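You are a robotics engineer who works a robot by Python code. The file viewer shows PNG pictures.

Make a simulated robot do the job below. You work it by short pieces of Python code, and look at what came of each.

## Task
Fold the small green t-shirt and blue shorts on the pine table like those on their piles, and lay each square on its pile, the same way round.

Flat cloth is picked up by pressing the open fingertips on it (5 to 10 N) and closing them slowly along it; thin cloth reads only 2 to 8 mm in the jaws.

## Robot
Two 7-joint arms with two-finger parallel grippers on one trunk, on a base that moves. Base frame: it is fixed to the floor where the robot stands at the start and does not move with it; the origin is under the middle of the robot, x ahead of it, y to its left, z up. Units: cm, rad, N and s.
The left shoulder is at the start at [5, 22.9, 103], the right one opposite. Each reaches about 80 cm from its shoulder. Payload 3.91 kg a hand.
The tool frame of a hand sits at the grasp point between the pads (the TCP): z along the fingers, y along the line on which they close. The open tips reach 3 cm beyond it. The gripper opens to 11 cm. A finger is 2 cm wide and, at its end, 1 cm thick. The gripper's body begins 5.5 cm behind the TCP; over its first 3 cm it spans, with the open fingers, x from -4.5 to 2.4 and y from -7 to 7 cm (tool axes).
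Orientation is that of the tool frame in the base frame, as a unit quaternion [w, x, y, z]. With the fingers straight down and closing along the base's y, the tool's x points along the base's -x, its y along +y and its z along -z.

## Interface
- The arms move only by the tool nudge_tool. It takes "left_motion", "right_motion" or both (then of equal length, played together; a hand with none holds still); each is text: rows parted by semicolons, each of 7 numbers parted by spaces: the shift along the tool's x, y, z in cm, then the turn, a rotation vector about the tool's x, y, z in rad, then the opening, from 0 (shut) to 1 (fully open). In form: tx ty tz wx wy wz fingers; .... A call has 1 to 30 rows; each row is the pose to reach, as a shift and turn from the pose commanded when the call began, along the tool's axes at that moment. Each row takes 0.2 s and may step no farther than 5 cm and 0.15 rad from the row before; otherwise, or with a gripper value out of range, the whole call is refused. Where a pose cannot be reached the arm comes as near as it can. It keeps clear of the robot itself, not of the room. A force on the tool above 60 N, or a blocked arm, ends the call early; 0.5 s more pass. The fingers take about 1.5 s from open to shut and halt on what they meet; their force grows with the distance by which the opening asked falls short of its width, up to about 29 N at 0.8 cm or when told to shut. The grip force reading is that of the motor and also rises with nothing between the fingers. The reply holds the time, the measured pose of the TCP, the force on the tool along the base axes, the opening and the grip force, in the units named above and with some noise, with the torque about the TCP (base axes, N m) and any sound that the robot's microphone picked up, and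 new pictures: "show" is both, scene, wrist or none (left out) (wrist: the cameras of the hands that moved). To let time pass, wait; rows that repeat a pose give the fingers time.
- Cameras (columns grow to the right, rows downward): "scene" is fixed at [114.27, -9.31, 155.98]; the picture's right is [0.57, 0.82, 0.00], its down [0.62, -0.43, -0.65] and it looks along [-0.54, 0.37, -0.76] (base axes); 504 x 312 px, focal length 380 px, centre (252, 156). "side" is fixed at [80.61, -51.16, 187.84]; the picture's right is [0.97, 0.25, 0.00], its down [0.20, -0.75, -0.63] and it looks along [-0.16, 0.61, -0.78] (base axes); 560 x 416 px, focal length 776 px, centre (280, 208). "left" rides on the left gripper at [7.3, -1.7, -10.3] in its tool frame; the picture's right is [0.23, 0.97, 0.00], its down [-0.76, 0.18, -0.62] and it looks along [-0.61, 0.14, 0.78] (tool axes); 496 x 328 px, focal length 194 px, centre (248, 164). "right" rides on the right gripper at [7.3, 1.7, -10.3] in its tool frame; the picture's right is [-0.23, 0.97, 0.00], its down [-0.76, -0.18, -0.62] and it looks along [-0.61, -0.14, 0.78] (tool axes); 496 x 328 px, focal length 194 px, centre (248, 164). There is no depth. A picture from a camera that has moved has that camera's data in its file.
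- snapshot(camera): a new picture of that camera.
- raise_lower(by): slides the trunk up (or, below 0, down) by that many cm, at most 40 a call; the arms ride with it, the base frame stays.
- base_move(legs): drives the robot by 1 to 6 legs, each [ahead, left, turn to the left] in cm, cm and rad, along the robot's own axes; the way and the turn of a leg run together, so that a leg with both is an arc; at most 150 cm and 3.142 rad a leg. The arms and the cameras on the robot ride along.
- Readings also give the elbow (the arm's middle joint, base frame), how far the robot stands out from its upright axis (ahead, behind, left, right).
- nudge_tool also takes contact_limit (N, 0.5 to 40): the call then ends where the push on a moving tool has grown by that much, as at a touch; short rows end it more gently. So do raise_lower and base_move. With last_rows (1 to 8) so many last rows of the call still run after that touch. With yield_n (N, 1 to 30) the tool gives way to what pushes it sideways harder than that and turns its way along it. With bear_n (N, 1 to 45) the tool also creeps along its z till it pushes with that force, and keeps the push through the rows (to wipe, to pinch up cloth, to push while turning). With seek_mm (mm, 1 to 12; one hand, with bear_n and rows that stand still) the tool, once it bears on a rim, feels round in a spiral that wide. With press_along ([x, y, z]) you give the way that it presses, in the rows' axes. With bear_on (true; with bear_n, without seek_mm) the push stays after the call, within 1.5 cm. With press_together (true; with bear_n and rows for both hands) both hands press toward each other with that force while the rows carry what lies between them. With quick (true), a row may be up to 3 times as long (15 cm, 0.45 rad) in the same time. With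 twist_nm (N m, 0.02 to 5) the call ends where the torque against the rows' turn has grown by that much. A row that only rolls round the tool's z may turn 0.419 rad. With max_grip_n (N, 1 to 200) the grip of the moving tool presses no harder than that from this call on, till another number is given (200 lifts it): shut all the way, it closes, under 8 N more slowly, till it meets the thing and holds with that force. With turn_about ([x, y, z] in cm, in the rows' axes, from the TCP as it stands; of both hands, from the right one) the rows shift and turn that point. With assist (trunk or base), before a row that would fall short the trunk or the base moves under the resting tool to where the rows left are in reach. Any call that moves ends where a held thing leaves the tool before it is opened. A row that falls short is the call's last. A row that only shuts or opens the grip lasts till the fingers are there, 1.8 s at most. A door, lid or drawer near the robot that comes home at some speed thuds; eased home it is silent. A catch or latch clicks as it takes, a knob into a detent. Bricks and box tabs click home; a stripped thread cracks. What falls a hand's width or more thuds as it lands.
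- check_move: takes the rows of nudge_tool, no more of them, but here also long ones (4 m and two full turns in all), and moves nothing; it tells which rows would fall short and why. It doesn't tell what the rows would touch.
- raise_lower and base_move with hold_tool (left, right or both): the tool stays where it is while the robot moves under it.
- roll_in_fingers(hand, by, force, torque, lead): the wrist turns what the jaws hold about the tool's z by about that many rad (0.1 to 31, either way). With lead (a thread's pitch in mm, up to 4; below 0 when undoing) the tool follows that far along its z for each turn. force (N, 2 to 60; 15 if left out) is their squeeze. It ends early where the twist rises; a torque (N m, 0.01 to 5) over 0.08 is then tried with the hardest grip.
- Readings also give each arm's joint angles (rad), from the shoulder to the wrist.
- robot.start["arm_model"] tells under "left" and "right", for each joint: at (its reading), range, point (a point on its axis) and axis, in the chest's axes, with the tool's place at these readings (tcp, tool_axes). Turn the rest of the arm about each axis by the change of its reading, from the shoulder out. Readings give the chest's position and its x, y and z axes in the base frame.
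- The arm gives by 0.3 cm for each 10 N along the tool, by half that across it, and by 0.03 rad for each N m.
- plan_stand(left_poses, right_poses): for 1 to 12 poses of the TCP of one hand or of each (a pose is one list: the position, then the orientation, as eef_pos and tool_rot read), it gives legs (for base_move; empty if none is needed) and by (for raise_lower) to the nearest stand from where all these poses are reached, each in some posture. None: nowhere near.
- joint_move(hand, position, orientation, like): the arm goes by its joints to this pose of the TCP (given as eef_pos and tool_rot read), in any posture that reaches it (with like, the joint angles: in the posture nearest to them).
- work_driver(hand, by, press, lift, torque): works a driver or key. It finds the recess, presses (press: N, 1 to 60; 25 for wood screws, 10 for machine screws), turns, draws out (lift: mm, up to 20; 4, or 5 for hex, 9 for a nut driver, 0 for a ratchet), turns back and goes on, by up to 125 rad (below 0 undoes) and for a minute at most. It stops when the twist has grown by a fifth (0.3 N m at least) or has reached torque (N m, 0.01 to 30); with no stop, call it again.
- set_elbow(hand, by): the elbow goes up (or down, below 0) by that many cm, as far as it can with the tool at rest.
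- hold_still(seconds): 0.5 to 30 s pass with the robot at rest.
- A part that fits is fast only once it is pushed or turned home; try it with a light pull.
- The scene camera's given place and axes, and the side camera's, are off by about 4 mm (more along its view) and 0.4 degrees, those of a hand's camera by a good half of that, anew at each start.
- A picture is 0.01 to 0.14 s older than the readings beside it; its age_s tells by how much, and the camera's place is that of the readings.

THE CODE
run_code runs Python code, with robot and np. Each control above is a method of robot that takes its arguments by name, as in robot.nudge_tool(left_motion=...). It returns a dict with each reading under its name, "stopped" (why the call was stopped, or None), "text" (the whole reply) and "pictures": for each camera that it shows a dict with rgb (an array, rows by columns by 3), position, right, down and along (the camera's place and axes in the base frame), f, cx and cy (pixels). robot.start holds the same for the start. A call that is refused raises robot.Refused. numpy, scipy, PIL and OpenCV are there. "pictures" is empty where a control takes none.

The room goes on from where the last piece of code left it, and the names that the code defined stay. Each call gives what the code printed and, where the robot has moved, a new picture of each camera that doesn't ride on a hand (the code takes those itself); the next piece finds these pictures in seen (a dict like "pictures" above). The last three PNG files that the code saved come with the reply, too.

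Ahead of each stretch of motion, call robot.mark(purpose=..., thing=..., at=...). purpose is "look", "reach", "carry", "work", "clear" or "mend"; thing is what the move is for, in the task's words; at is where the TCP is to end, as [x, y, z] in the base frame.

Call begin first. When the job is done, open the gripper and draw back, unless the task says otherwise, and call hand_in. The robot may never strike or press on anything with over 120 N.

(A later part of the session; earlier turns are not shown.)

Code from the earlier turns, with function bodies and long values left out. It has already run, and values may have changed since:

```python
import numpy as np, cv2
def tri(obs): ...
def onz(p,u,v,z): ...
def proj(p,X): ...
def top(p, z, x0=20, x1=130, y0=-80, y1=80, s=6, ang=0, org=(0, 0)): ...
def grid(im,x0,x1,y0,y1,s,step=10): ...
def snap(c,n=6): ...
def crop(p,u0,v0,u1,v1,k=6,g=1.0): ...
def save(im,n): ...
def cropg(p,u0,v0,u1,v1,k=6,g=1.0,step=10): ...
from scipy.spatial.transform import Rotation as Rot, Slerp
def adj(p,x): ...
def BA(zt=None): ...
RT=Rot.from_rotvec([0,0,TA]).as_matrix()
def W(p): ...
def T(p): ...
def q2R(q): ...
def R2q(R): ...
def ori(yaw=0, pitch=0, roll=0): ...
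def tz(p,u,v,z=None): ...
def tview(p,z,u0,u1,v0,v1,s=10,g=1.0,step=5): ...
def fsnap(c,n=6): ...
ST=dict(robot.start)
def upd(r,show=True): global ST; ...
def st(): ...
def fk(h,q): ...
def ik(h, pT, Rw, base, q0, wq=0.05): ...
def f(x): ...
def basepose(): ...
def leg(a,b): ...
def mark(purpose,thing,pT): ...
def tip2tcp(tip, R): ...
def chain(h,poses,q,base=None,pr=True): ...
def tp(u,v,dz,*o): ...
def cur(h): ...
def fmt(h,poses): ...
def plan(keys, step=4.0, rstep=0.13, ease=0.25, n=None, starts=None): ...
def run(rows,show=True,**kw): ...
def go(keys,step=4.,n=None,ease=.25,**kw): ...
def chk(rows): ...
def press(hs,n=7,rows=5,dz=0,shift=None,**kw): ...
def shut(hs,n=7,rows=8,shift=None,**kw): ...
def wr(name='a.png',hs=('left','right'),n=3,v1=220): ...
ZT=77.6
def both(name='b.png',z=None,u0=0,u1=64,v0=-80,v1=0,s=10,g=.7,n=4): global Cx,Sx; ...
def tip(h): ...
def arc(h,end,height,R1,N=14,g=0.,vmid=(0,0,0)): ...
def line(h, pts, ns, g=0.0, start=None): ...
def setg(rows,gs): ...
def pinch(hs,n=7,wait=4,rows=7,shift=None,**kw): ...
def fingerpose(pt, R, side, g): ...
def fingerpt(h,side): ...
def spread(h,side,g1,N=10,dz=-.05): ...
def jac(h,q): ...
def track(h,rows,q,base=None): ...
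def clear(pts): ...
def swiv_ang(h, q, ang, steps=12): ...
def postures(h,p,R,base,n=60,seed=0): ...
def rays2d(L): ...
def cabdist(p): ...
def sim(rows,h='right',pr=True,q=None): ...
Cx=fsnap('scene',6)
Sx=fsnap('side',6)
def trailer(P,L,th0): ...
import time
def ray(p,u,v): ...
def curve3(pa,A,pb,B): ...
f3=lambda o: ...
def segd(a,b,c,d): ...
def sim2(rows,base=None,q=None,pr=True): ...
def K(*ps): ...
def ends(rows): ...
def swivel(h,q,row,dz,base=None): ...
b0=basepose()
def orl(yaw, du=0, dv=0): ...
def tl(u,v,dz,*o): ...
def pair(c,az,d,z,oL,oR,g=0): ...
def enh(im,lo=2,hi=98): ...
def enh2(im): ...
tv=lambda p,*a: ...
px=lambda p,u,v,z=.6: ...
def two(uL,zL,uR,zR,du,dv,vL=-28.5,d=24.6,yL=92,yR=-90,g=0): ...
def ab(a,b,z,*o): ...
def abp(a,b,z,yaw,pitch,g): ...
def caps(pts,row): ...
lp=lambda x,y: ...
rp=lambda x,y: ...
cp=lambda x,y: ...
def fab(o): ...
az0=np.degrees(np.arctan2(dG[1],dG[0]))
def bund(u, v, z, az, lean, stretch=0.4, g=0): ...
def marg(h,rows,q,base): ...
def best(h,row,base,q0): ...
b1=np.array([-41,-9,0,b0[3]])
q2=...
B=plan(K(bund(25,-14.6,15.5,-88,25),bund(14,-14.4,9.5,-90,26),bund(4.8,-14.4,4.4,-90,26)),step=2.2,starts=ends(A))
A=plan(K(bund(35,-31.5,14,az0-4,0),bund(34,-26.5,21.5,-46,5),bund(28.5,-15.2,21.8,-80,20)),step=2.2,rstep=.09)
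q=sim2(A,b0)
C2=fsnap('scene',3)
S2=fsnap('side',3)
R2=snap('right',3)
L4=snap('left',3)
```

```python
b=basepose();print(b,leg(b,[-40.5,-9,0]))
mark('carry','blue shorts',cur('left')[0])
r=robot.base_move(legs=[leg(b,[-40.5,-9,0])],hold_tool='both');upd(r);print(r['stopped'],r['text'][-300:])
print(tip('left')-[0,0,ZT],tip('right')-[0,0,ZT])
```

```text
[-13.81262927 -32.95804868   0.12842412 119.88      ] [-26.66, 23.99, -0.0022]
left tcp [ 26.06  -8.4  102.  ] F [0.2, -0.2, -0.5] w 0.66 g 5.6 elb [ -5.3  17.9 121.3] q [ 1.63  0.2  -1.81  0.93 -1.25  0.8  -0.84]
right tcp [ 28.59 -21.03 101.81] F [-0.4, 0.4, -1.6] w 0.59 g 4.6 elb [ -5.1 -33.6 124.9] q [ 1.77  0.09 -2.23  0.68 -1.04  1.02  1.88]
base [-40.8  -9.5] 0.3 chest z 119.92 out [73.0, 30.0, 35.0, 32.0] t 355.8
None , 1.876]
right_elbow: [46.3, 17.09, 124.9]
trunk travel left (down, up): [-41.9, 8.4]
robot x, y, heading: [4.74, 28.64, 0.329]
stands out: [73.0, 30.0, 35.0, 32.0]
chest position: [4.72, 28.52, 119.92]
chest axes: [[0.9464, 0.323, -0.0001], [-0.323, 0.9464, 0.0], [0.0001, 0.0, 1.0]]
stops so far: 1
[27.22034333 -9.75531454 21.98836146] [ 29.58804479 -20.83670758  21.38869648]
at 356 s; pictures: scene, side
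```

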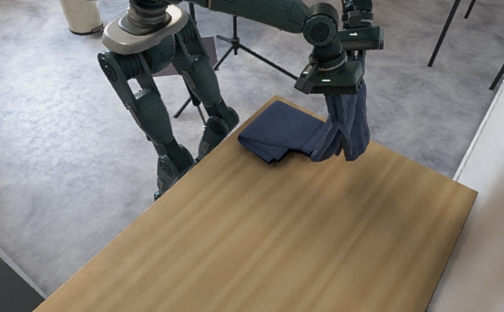

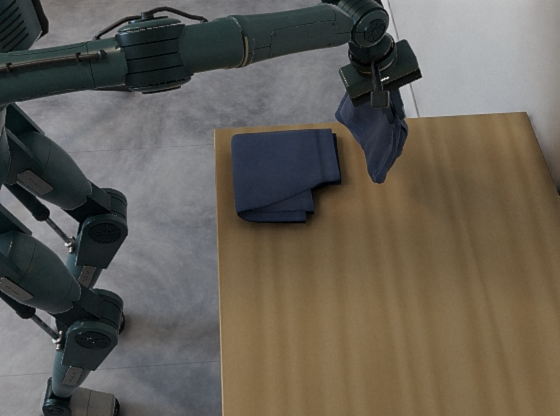

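```python
q={h:np.array(ST[h+'_joint angles']) for h in('left','right')};e={h:(*cur(h),0) for h in q}
def stroke(): return plan(K(bund(33.5,-14.6,19,-88,42),bund(30,-14.4,12.5,-90,46),bund(18,-14.4,10.8,-90,40),bund(5.2,-14.4,4.8,-90,27)),step=2.2,rstep=.09)
B=stroke()
for dz in(0,-6,-10):
    print(dz);q3={h:swivel(h,q[h],e[h],dz) if dz else q[h] for h in q};print({h:q3[h].round(2) for h in q3});sim2(B,None,q3)
chk(B)
```

```text
0
{'left': array([ 1.63,  0.2 , -1.81,  0.93, -1.25,  0.8 , -0.84]), 'right': array([ 1.77,  0.09, -2.23,  0.68, -1.04,  1.02,  1.88])}
l err 0.0 min [ 1.24  0.16 -2.05  0.79 -2.5   0.18 -1.22] max [ 1.62  0.6  -1.77  1.86 -1.26  0.78 -0.  ] end [ 1.24  0.6  -1.85  1.86 -2.5   0.63 -0.  ] elb [-11.  29. 111.] 
r err 0.5 min [ 1.06  0.04 -2.57  0.7  -2.55  0.45  1.9 ] max [ 1.81  0.62 -1.6   1.93 -1.05  1.35  3.  ] end [ 1.06  0.62 -1.6   1.93 -2.55  1.35  3.  ] elb [-13. -49. 107.] cab 28
  arm gap 3.2 row 11 / 24
-6
{'left': array([ 1.4 ,  0.2 , -1.3 ,  0.93, -1.73,  1.03, -0.82]), 'right': array([ 1.53,  0.17, -1.46,  0.69, -1.79,  1.28,  1.92])}
l err 0.0 min [ 0.86  0.16 -1.39  0.79 -2.45  0.51 -1.23] max [ 1.4   0.62 -1.29  1.86 -1.74  1.01 -0.38] end [ 0.86  0.62 -1.39  1.86 -2.45  0.83 -0.38] elb [-16.  30. 103.] 
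r err 0.0 min [ 1.06  0.17 -1.71  0.7  -2.55  0.86  1.94] max [ 1.53  0.62 -1.46  1.93 -1.81  1.35  3.  ] end [ 1.06  0.62 -1.6   1.93 -2.55  1.35  3.  ] elb [-13. -49. 107.] cab 28
  arm gap 3.2 row 11 / 24
-10
{'left': array([ 1.25,  0.13, -0.93,  0.93, -2.04,  1.2 , -0.88]), 'right': array([ 1.37,  0.11, -0.96,  0.69, -2.25,  1.43,  1.85])}
l err 0.0 min [ 0.56  0.1  -1.02  0.79 -2.48  0.67 -1.31] max [ 1.25  0.52 -0.93  1.86 -2.05  1.17 -0.64] end [ 0.56  0.52 -1.02  1.86 -2.48  1.01 -0.64] elb [-20.  27.  97.] 
r err 0.0 min [ 0.7   0.11 -1.17  0.7  -2.77  1.03  1.86] max [ 1.37  0.56 -0.96  1.93 -2.27  1.5   2.73] end [ 0.7   0.56 -1.17  1.93 -2.72  1.5   2.73] elb [-17. -47. 100.] cab 29
  arm gap 3.2 row 11 / 24
every row is in reach
at 356 s; pictures: scene, side
```

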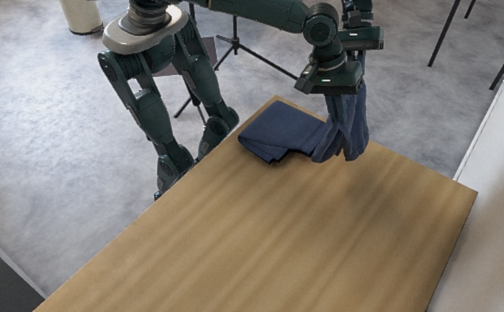

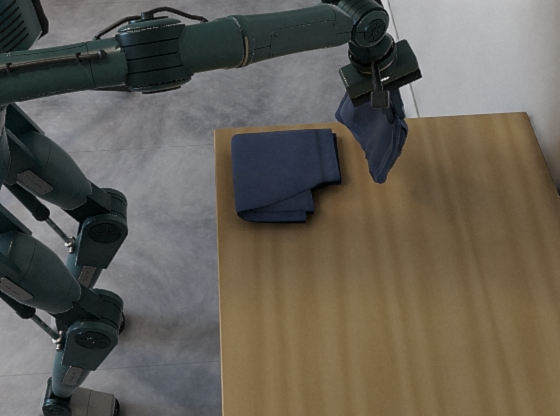

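```python
mark('carry','blue shorts',bund(5.2,-14.4,4.8,-90,27)[0][0])
upd(robot.set_elbow(hand='right',by=-9),False);upd(robot.set_elbow(hand='left',by=-6),False)
B=plan(K(bund(34,-14.6,19.5,-88,42),bund(29.5,-14.4,12.7,-90,46)),step=1.8,rstep=.08);sim2(B)
r=run(B);time.sleep(1)
R2=snap('right',3);L4=snap('left',3);C2=fsnap('scene',4);S2=fsnap('side',4)
save(np.vstack([crop(R2,0,0,496,220,2.4,.6),crop(L4,0,0,496,220,2.4,.6)]),'b.png')
save(np.hstack([crop(C2,240,70,400,230,5,.5),crop(S2,290,70,450,230,5,.5)]),'a.png')
```

```text
l err 0.0 min [ 1.17  0.14 -1.38  0.74 -1.99  0.49 -1.25] max [ 1.4   0.29 -1.3   1.03 -1.72  1.   -0.85] end [ 1.17  0.29 -1.38  1.03 -1.99  0.49 -1.04] elb [ -8.  21. 109.] 
r err 0.0 min [ 1.13  0.15 -1.3   0.7  -2.66  1.    1.9 ] max [ 1.42  0.32 -1.14  1.16 -2.11  1.35  2.58] end [ 1.13  0.32 -1.3   1.16 -2.66  1.    2.58] elb [ -8. -40. 108.] cab 37
  arm gap 3.2 row 7 / 12
left tcp [27.33 -7.26 92.36] F [0.8, -1.6, -0.2] w 0.66 g 5.2 elb [ -8.1  20.5 108.5] q [ 1.17  0.29 -1.38  1.02 -1.98  0.49 -1.04]
right tcp [ 27.6  -20.05  92.15] F [-0.9, 1.6, -1.0] w 0.59 g 4.8 elb [ -8.2 -40.2 107.8] q [ 1.13  0.32 -1.3   1.15 -2.65  1.    2.57]
base [-40.8  -9.5] 0.3 chest z 120.04 out [72.0, 30.0, 37.0, 38.0] t 362.7
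 err left [-0.04 -0.06  0.02] 0.006 rows 12
 err right [-0.    0.01  0.02] 0.003 rows 12
["left joints allow a turn about the tool's z of: [2.094, -4.887]", "right joints allow a turn about the tool's z of: [0.698, -6.283]", 'stops so far: 1']
at 364 s; pictures: scene, side, b.png, a.png
```

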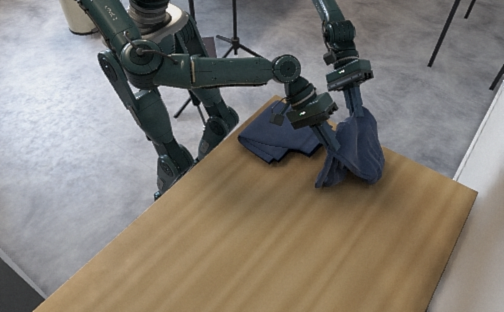

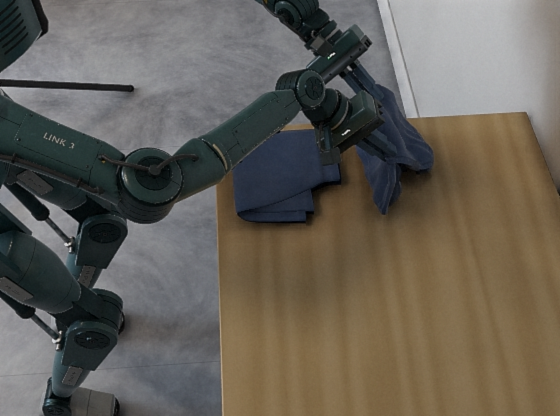

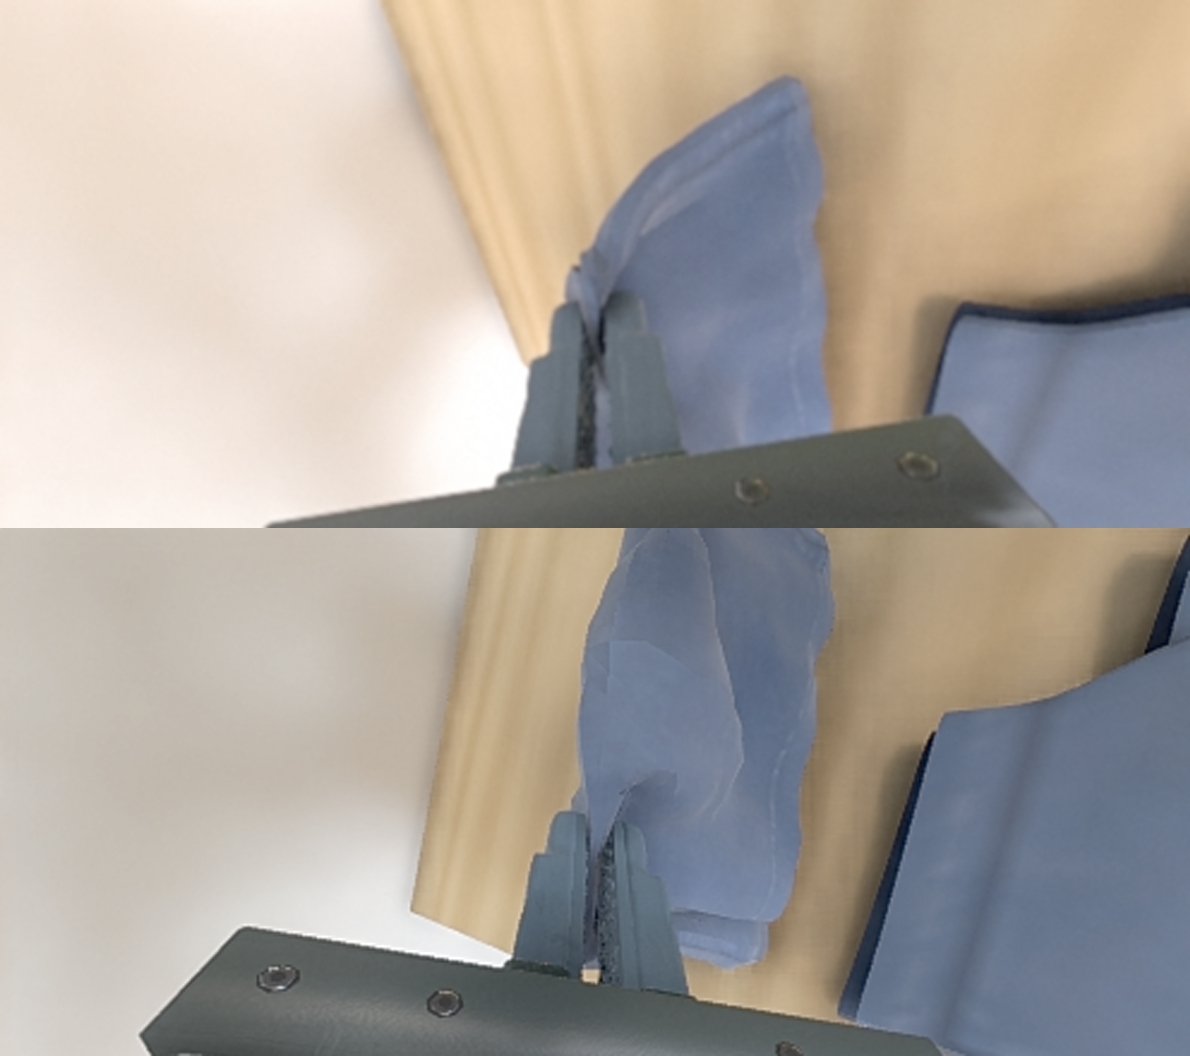

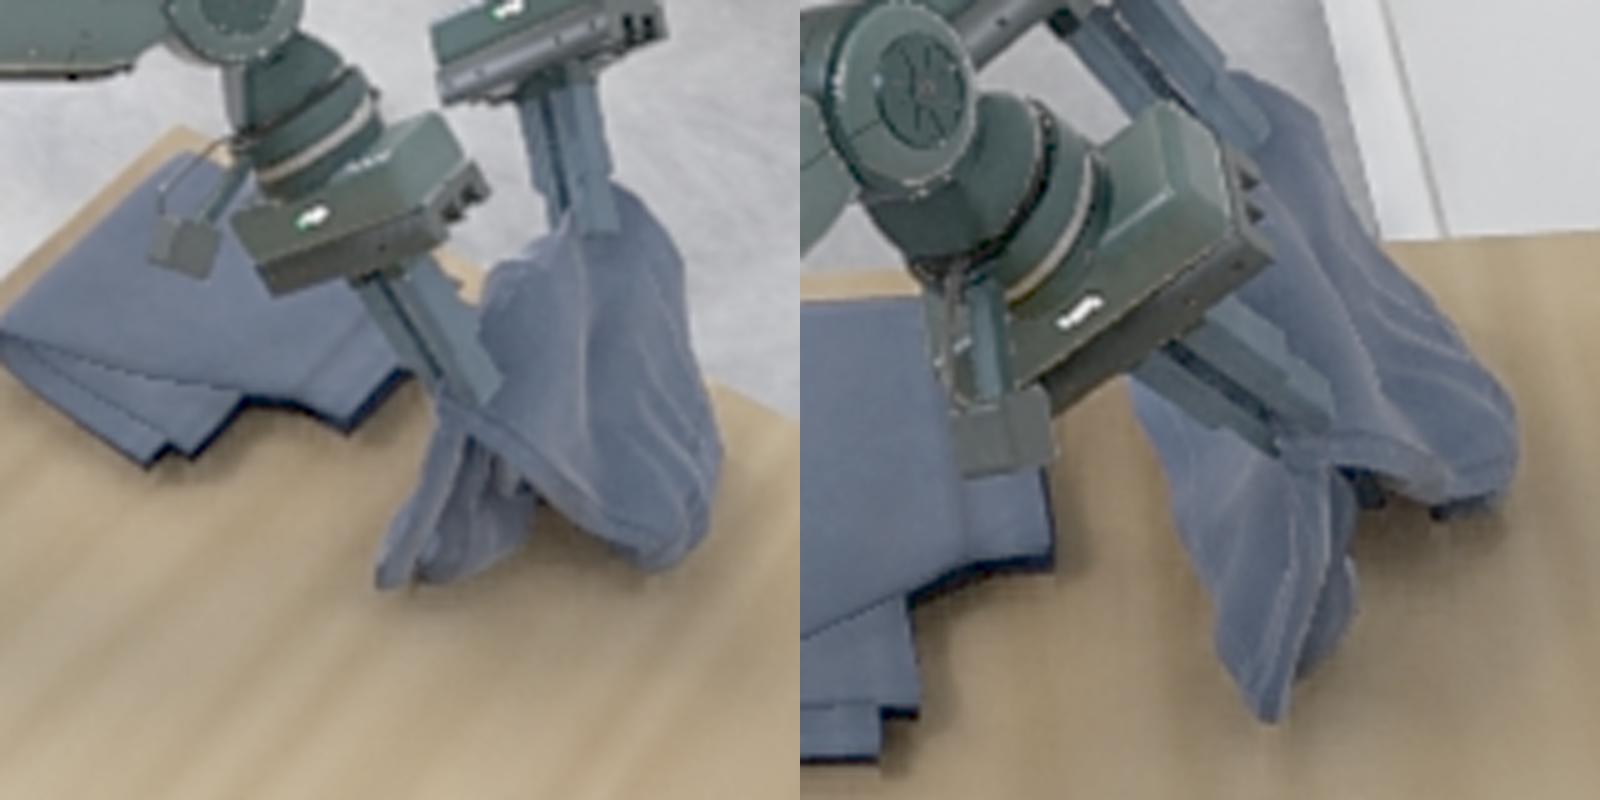

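```python
B=plan(K(bund(18,-14.4,10.8,-90,40,.2),bund(7,-14.4,5.6,-90,29,.2)),step=1.7,rstep=.08);sim2(B)
mark('carry','blue shorts',B['left'][-1][0])
r=run(B);time.sleep(1)
R2=snap('right',3);L4=snap('left',3)
both('c.png',ZT+3.5,-4,36,-34,6,20,.5)
save(np.vstack([crop(R2,0,0,496,220,2.4,.6),crop(L4,0,0,496,220,2.4,.6)]),'b.png')
save(np.hstack([crop(Cx,210,55,370,215,5,.5),crop(Sx,210,85,370,245,5,.5)]),'a.png')
```

```text
l err 0.0 min [ 0.89  0.31 -1.4   1.07 -2.44  0.5  -1.  ] max [ 1.16  0.6  -1.37  1.82 -2.02  0.81 -0.39] end [ 0.89  0.6  -1.4   1.82 -2.44  0.81 -0.39] elb [-15.  29. 104.] 
r err 0.0 min [ 0.89  0.34 -1.37  1.19 -2.68  1.02  2.58] max [ 1.13  0.59 -1.3   1.89 -2.64  1.41  2.86] end [ 0.89  0.59 -1.37  1.89 -2.64  1.41  2.86] elb [-14. -48. 103.] cab 28
  arm gap 3.0 row 10 / 16
left tcp [ 5.6  -7.18 85.73] F [1.0, 0.0, 0.0] w 0.66 g 4.7 elb [-15.1  29.5 103.6] q [ 0.9   0.61 -1.4   1.82 -2.44  0.81 -0.39]
right tcp [  5.72 -19.91  85.46] F [-0.1, 0.9, -0.7] w 0.59 g 4.7 elb [-14.4 -47.8 103.2] q [ 0.89  0.58 -1.36  1.89 -2.65  1.43  2.85]
base [-40.8  -9.5] 0.3 chest z 119.87 out [50.0, 30.0, 45.0, 44.0] t 367.2
 err left [ 0.04  0.12 -0.04] 0.004 rows 16
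 err right [-0.    0.06 -0.04] 0.006 rows 16
["left joints allow a turn about the tool's z of: [3.665, -3.84]", "right joints allow a turn about the tool's z of: [0.349, -6.283]", 'stops so far: 1']
at 367 s; pictures: scene, side, c.png, b.png, a.png
```

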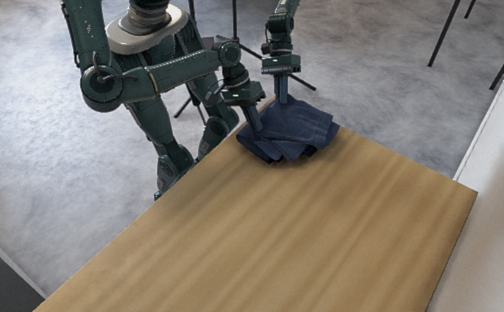

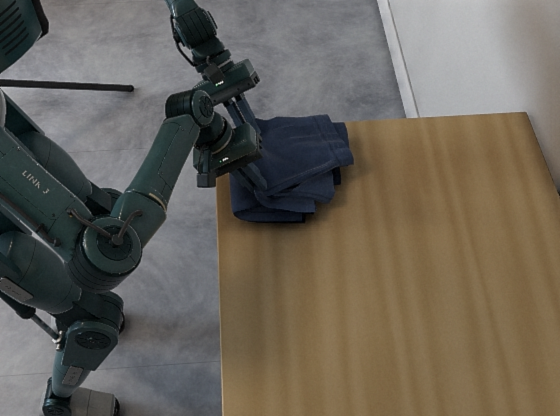

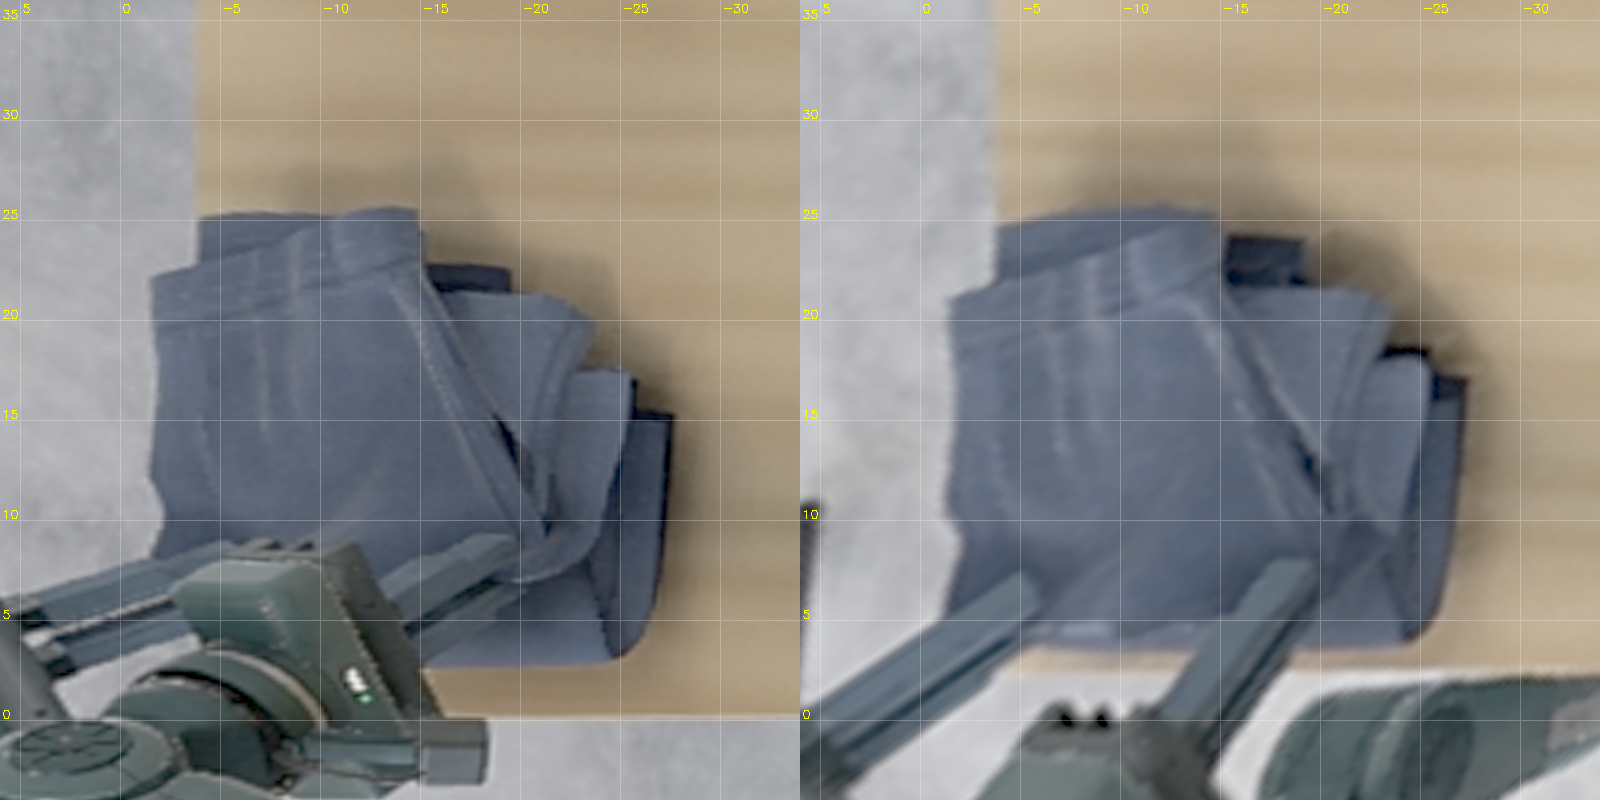

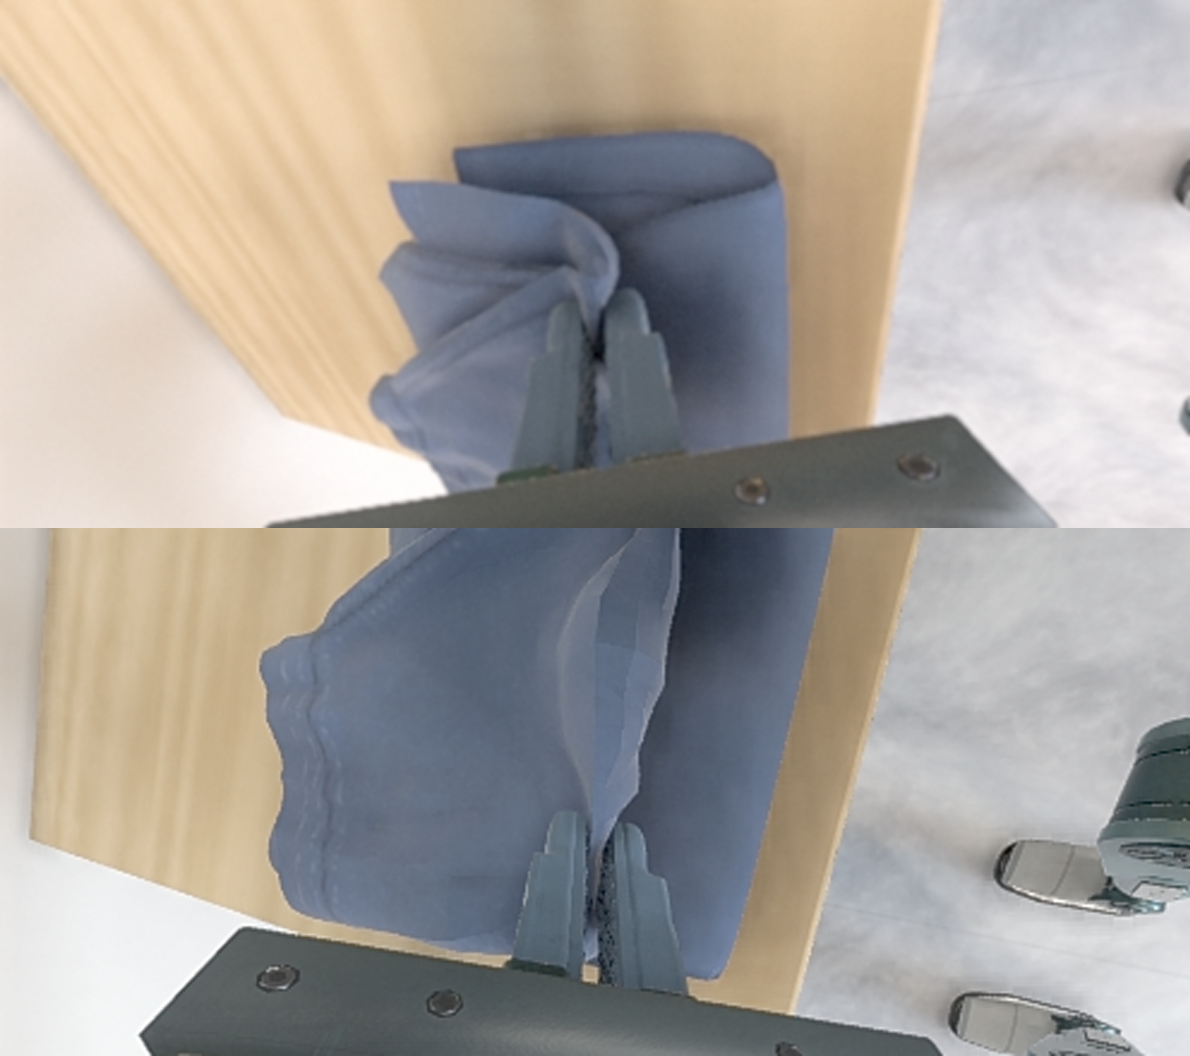

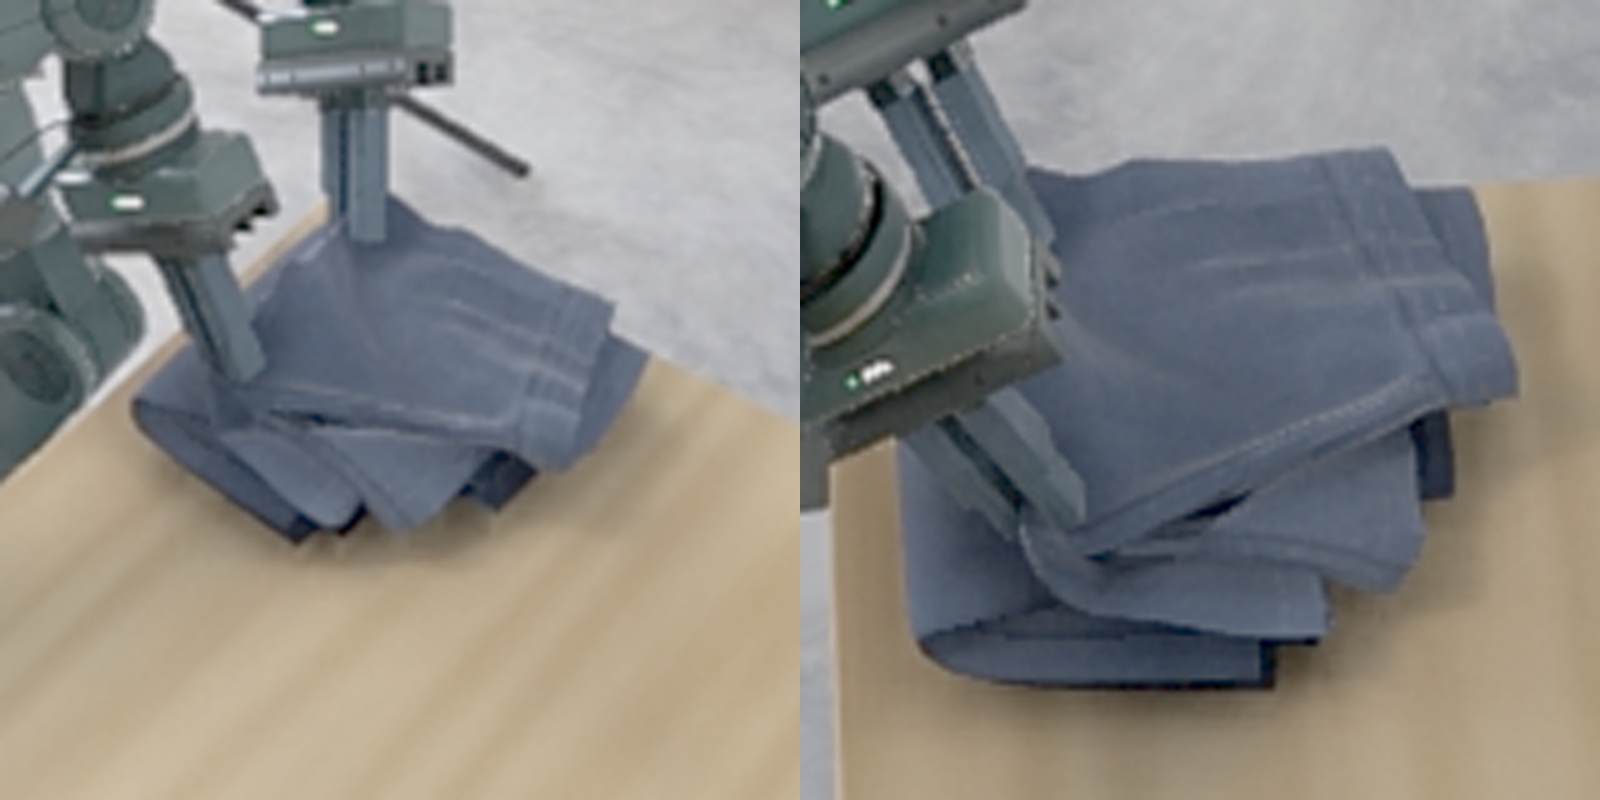

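```python
B=plan(K(bund(4.7,-14.6,4.7,-90,30,.2)),step=.9,rstep=.08);sim2(B)
mark('carry','blue shorts',B['left'][-1][0])
r=run(B);time.sleep(.5)
both('c.png',ZT+3.5,-4,36,-34,6,20,.5)
save(np.hstack([crop(Cx,210,55,370,215,5,.5),crop(Sx,210,85,370,245,5,.5)]),'a.png')
```

```text
l err 0.0 min [ 0.83  0.61 -1.4   1.84 -2.56  0.81 -0.38] max [ 0.88  0.62 -1.4   1.89 -2.46  0.83 -0.32] end [ 0.83  0.62 -1.4   1.89 -2.56  0.83 -0.32] elb [-16.  30. 102.] 
r err 0.0 min [ 0.84  0.59 -1.39  1.91 -2.71  1.43  2.86] max [ 0.88  0.62 -1.36  1.97 -2.66  1.43  2.9 ] end [ 0.84  0.62 -1.39  1.97 -2.71  1.43  2.9 ] elb [-16. -49. 103.] cab 28
  arm gap 3.0 row 0 / 4
left tcp [ 3.21 -7.49 84.95] F [1.1, -0.2, 0.3] w 0.66 g 5.7 elb [-16.4  29.8 102.4] q [ 0.83  0.62 -1.4   1.89 -2.55  0.83 -0.33]
right tcp [  3.42 -20.2   84.7 ] F [0.3, 1.1, 0.9] w 0.63 g 6.0 elb [-15.7 -48.7 102.5] q [ 0.84  0.62 -1.38  1.97 -2.71  1.42  2.9 ]
base [-40.8  -9.5] 0.3 chest z 119.88 out [47.0, 30.0, 46.0, 46.0] t 368.7
 err left [0.   0.01 0.1 ] 0.003 rows 4
 err right [ 0.04 -0.04  0.12] 0.007 rows 4
["left joints allow a turn about the tool's z of: [3.665, -3.491]", "right joints allow a turn about the tool's z of: [0.349, -6.283]", 'stops so far: 1']
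at 370 s; pictures: scene, side, c.png, a.png
```

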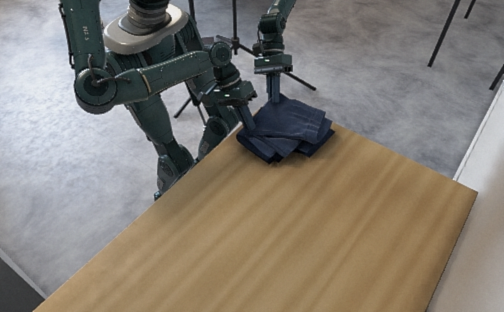

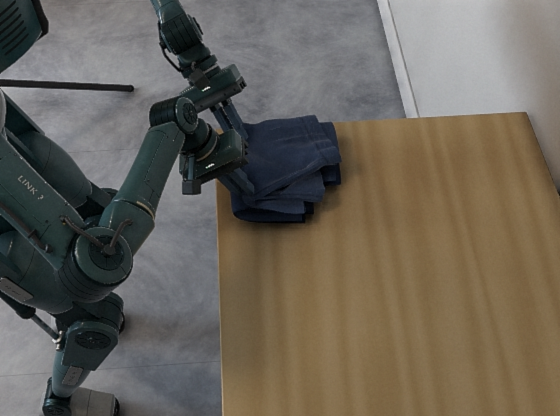

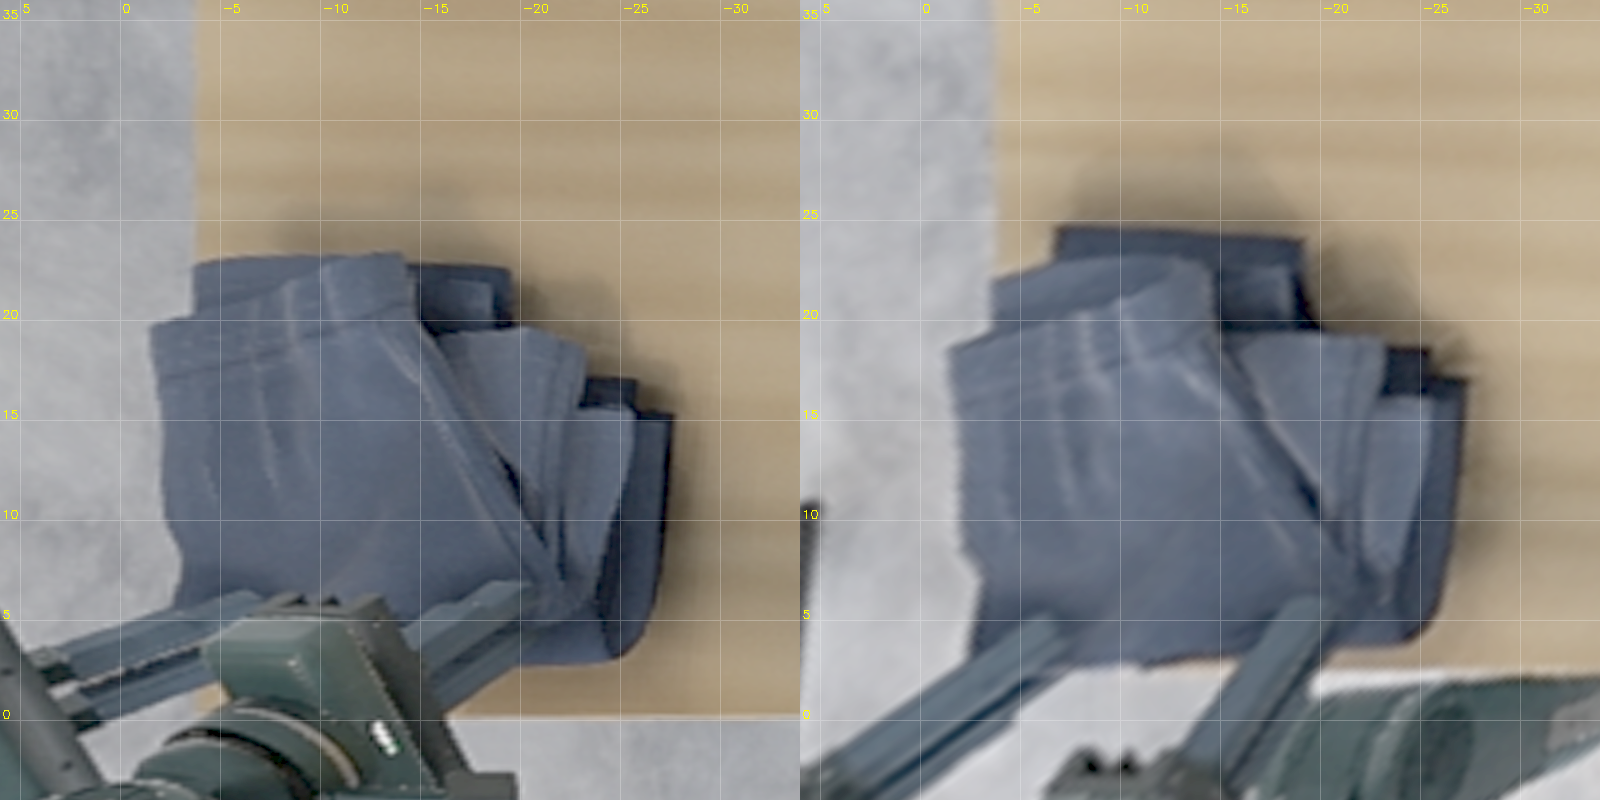

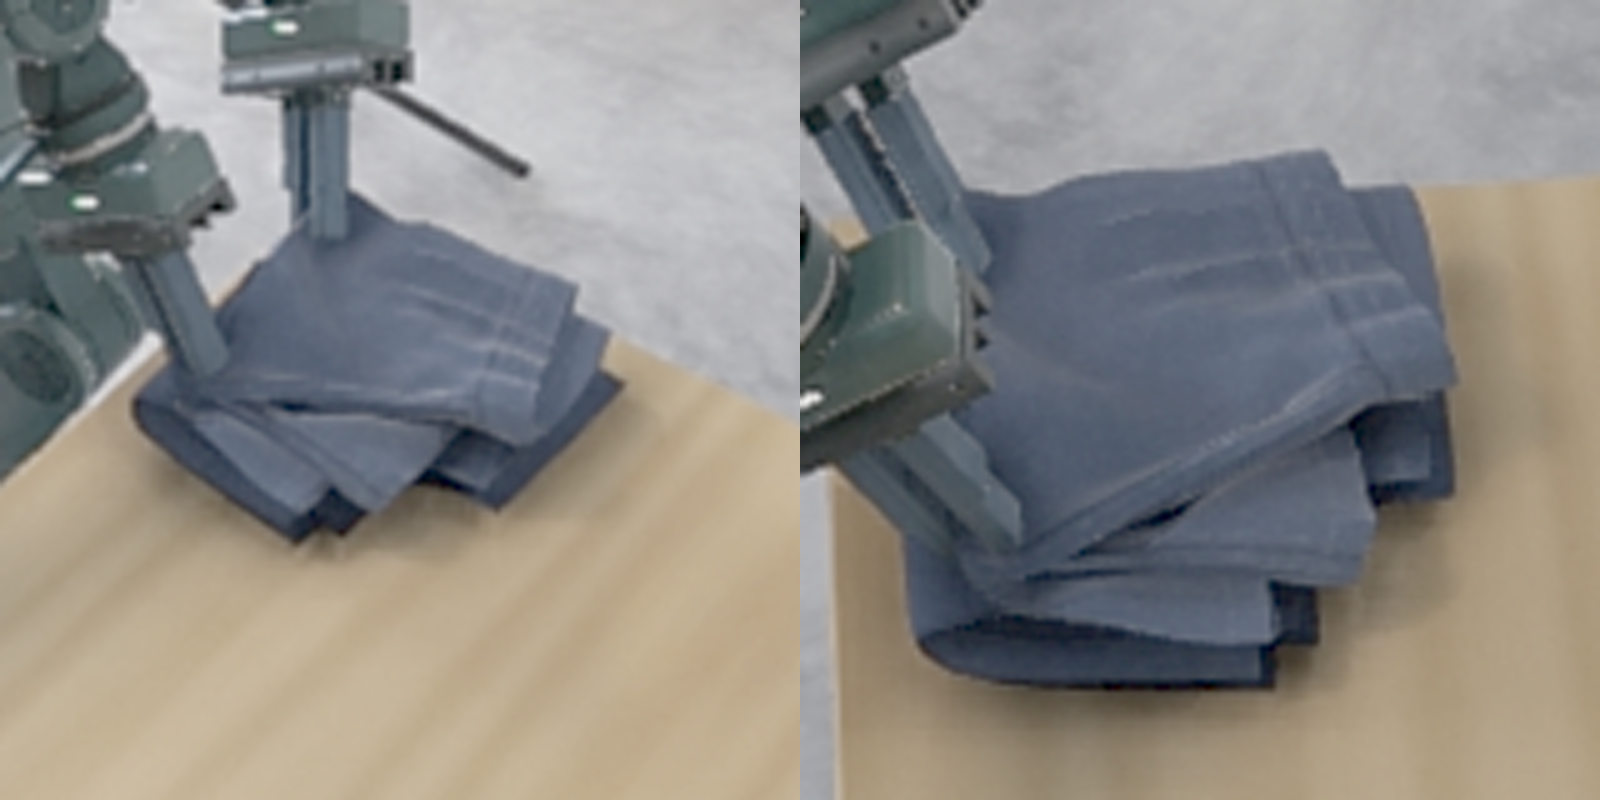

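```python
pre={};keys={}
for h in('left','right'):
    p,R=cur(h);z=RT.T@R[:,2]
    pre[h]=[(p+[0,0,.25],R,.12),(p+[0,0,.5]-.4*z,R,.2),(p+[0,0,.7]-1.6*z,R,.25)]
    sg=1 if h=='left' else -1
    keys[h]=[(p+[0,0,1.5]-4.5*z,R,.3),(p+np.array([-1,sg*5,15]),(lambda M:RT@M@RT.T@R)(Rot.from_rotvec([0,np.radians(15),0]).as_matrix()),.5)]
B=plan(keys,starts=ends(pre),step=3);rows={h:pre[h]+B[h] for h in B};sim2(rows)
mark('clear','blue shorts',rows['left'][-1][0])
r=run(rows);time.sleep(1)
R2=snap('right',3);L4=snap('left',3)
both('c.png',ZT+4,-4,36,-34,6,20,.5,8)
save(np.vstack([crop(R2,0,0,496,220,2.4,.6),crop(L4,0,0,496,220,2.4,.6)]),'b.png')
save(np.hstack([crop(Cx,210,55,370,215,5,.5),crop(Sx,210,85,370,245,5,.5)]),'a.png')
```

```text
l err 0.0 min [ 0.84  0.62 -1.4   1.9  -2.55  0.83 -0.43] max [ 1.16  0.79 -1.24  2.13 -1.84  1.14 -0.31] end [ 1.16  0.79 -1.24  2.07 -1.84  1.14 -0.43] elb [-15.  34. 111.] 
r err 0.0 min [ 0.84  0.62 -1.37  1.98 -2.71  1.43  2.74] max [ 1.09  0.74 -1.08  2.17 -2.06  1.78  2.92] end [ 1.09  0.74 -1.08  2.1  -2.06  1.78  2.74] elb [-14. -52. 110.] cab 25
  arm gap 3.1 row 0 / 9
left tcp [ 2.21 -2.48 99.95] F [0.5, 0.1, 0.1] w 5.51 g 0.0 elb [-14.6  34.1 111.3] q [ 1.16  0.79 -1.23  2.07 -1.84  1.15 -0.42]
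right tcp [  2.35 -25.15  99.63] F [-0.1, 0.4, -1.0] w 5.48 g 0.0 elb [-13.8 -51.6 109.3] q [ 1.08  0.73 -1.07  2.09 -2.07  1.79  2.74]
base [-40.8  -9.5] 0.3 chest z 119.92 out [48.0, 30.0, 50.0, 49.0] t 372.4
 err left [0.   0.01 0.  ] 0.01 rows 9
 err right [-0.07  0.04 -0.07] 0.006 rows 9
["left joints allow a turn about the tool's z of: [2.618, -3.84]", "right joints allow a turn about the tool's z of: [0.349, -5.934]", 'stops so far: 1']
at 372 s; pictures: scene, side, c.png, b.png, a.png
```

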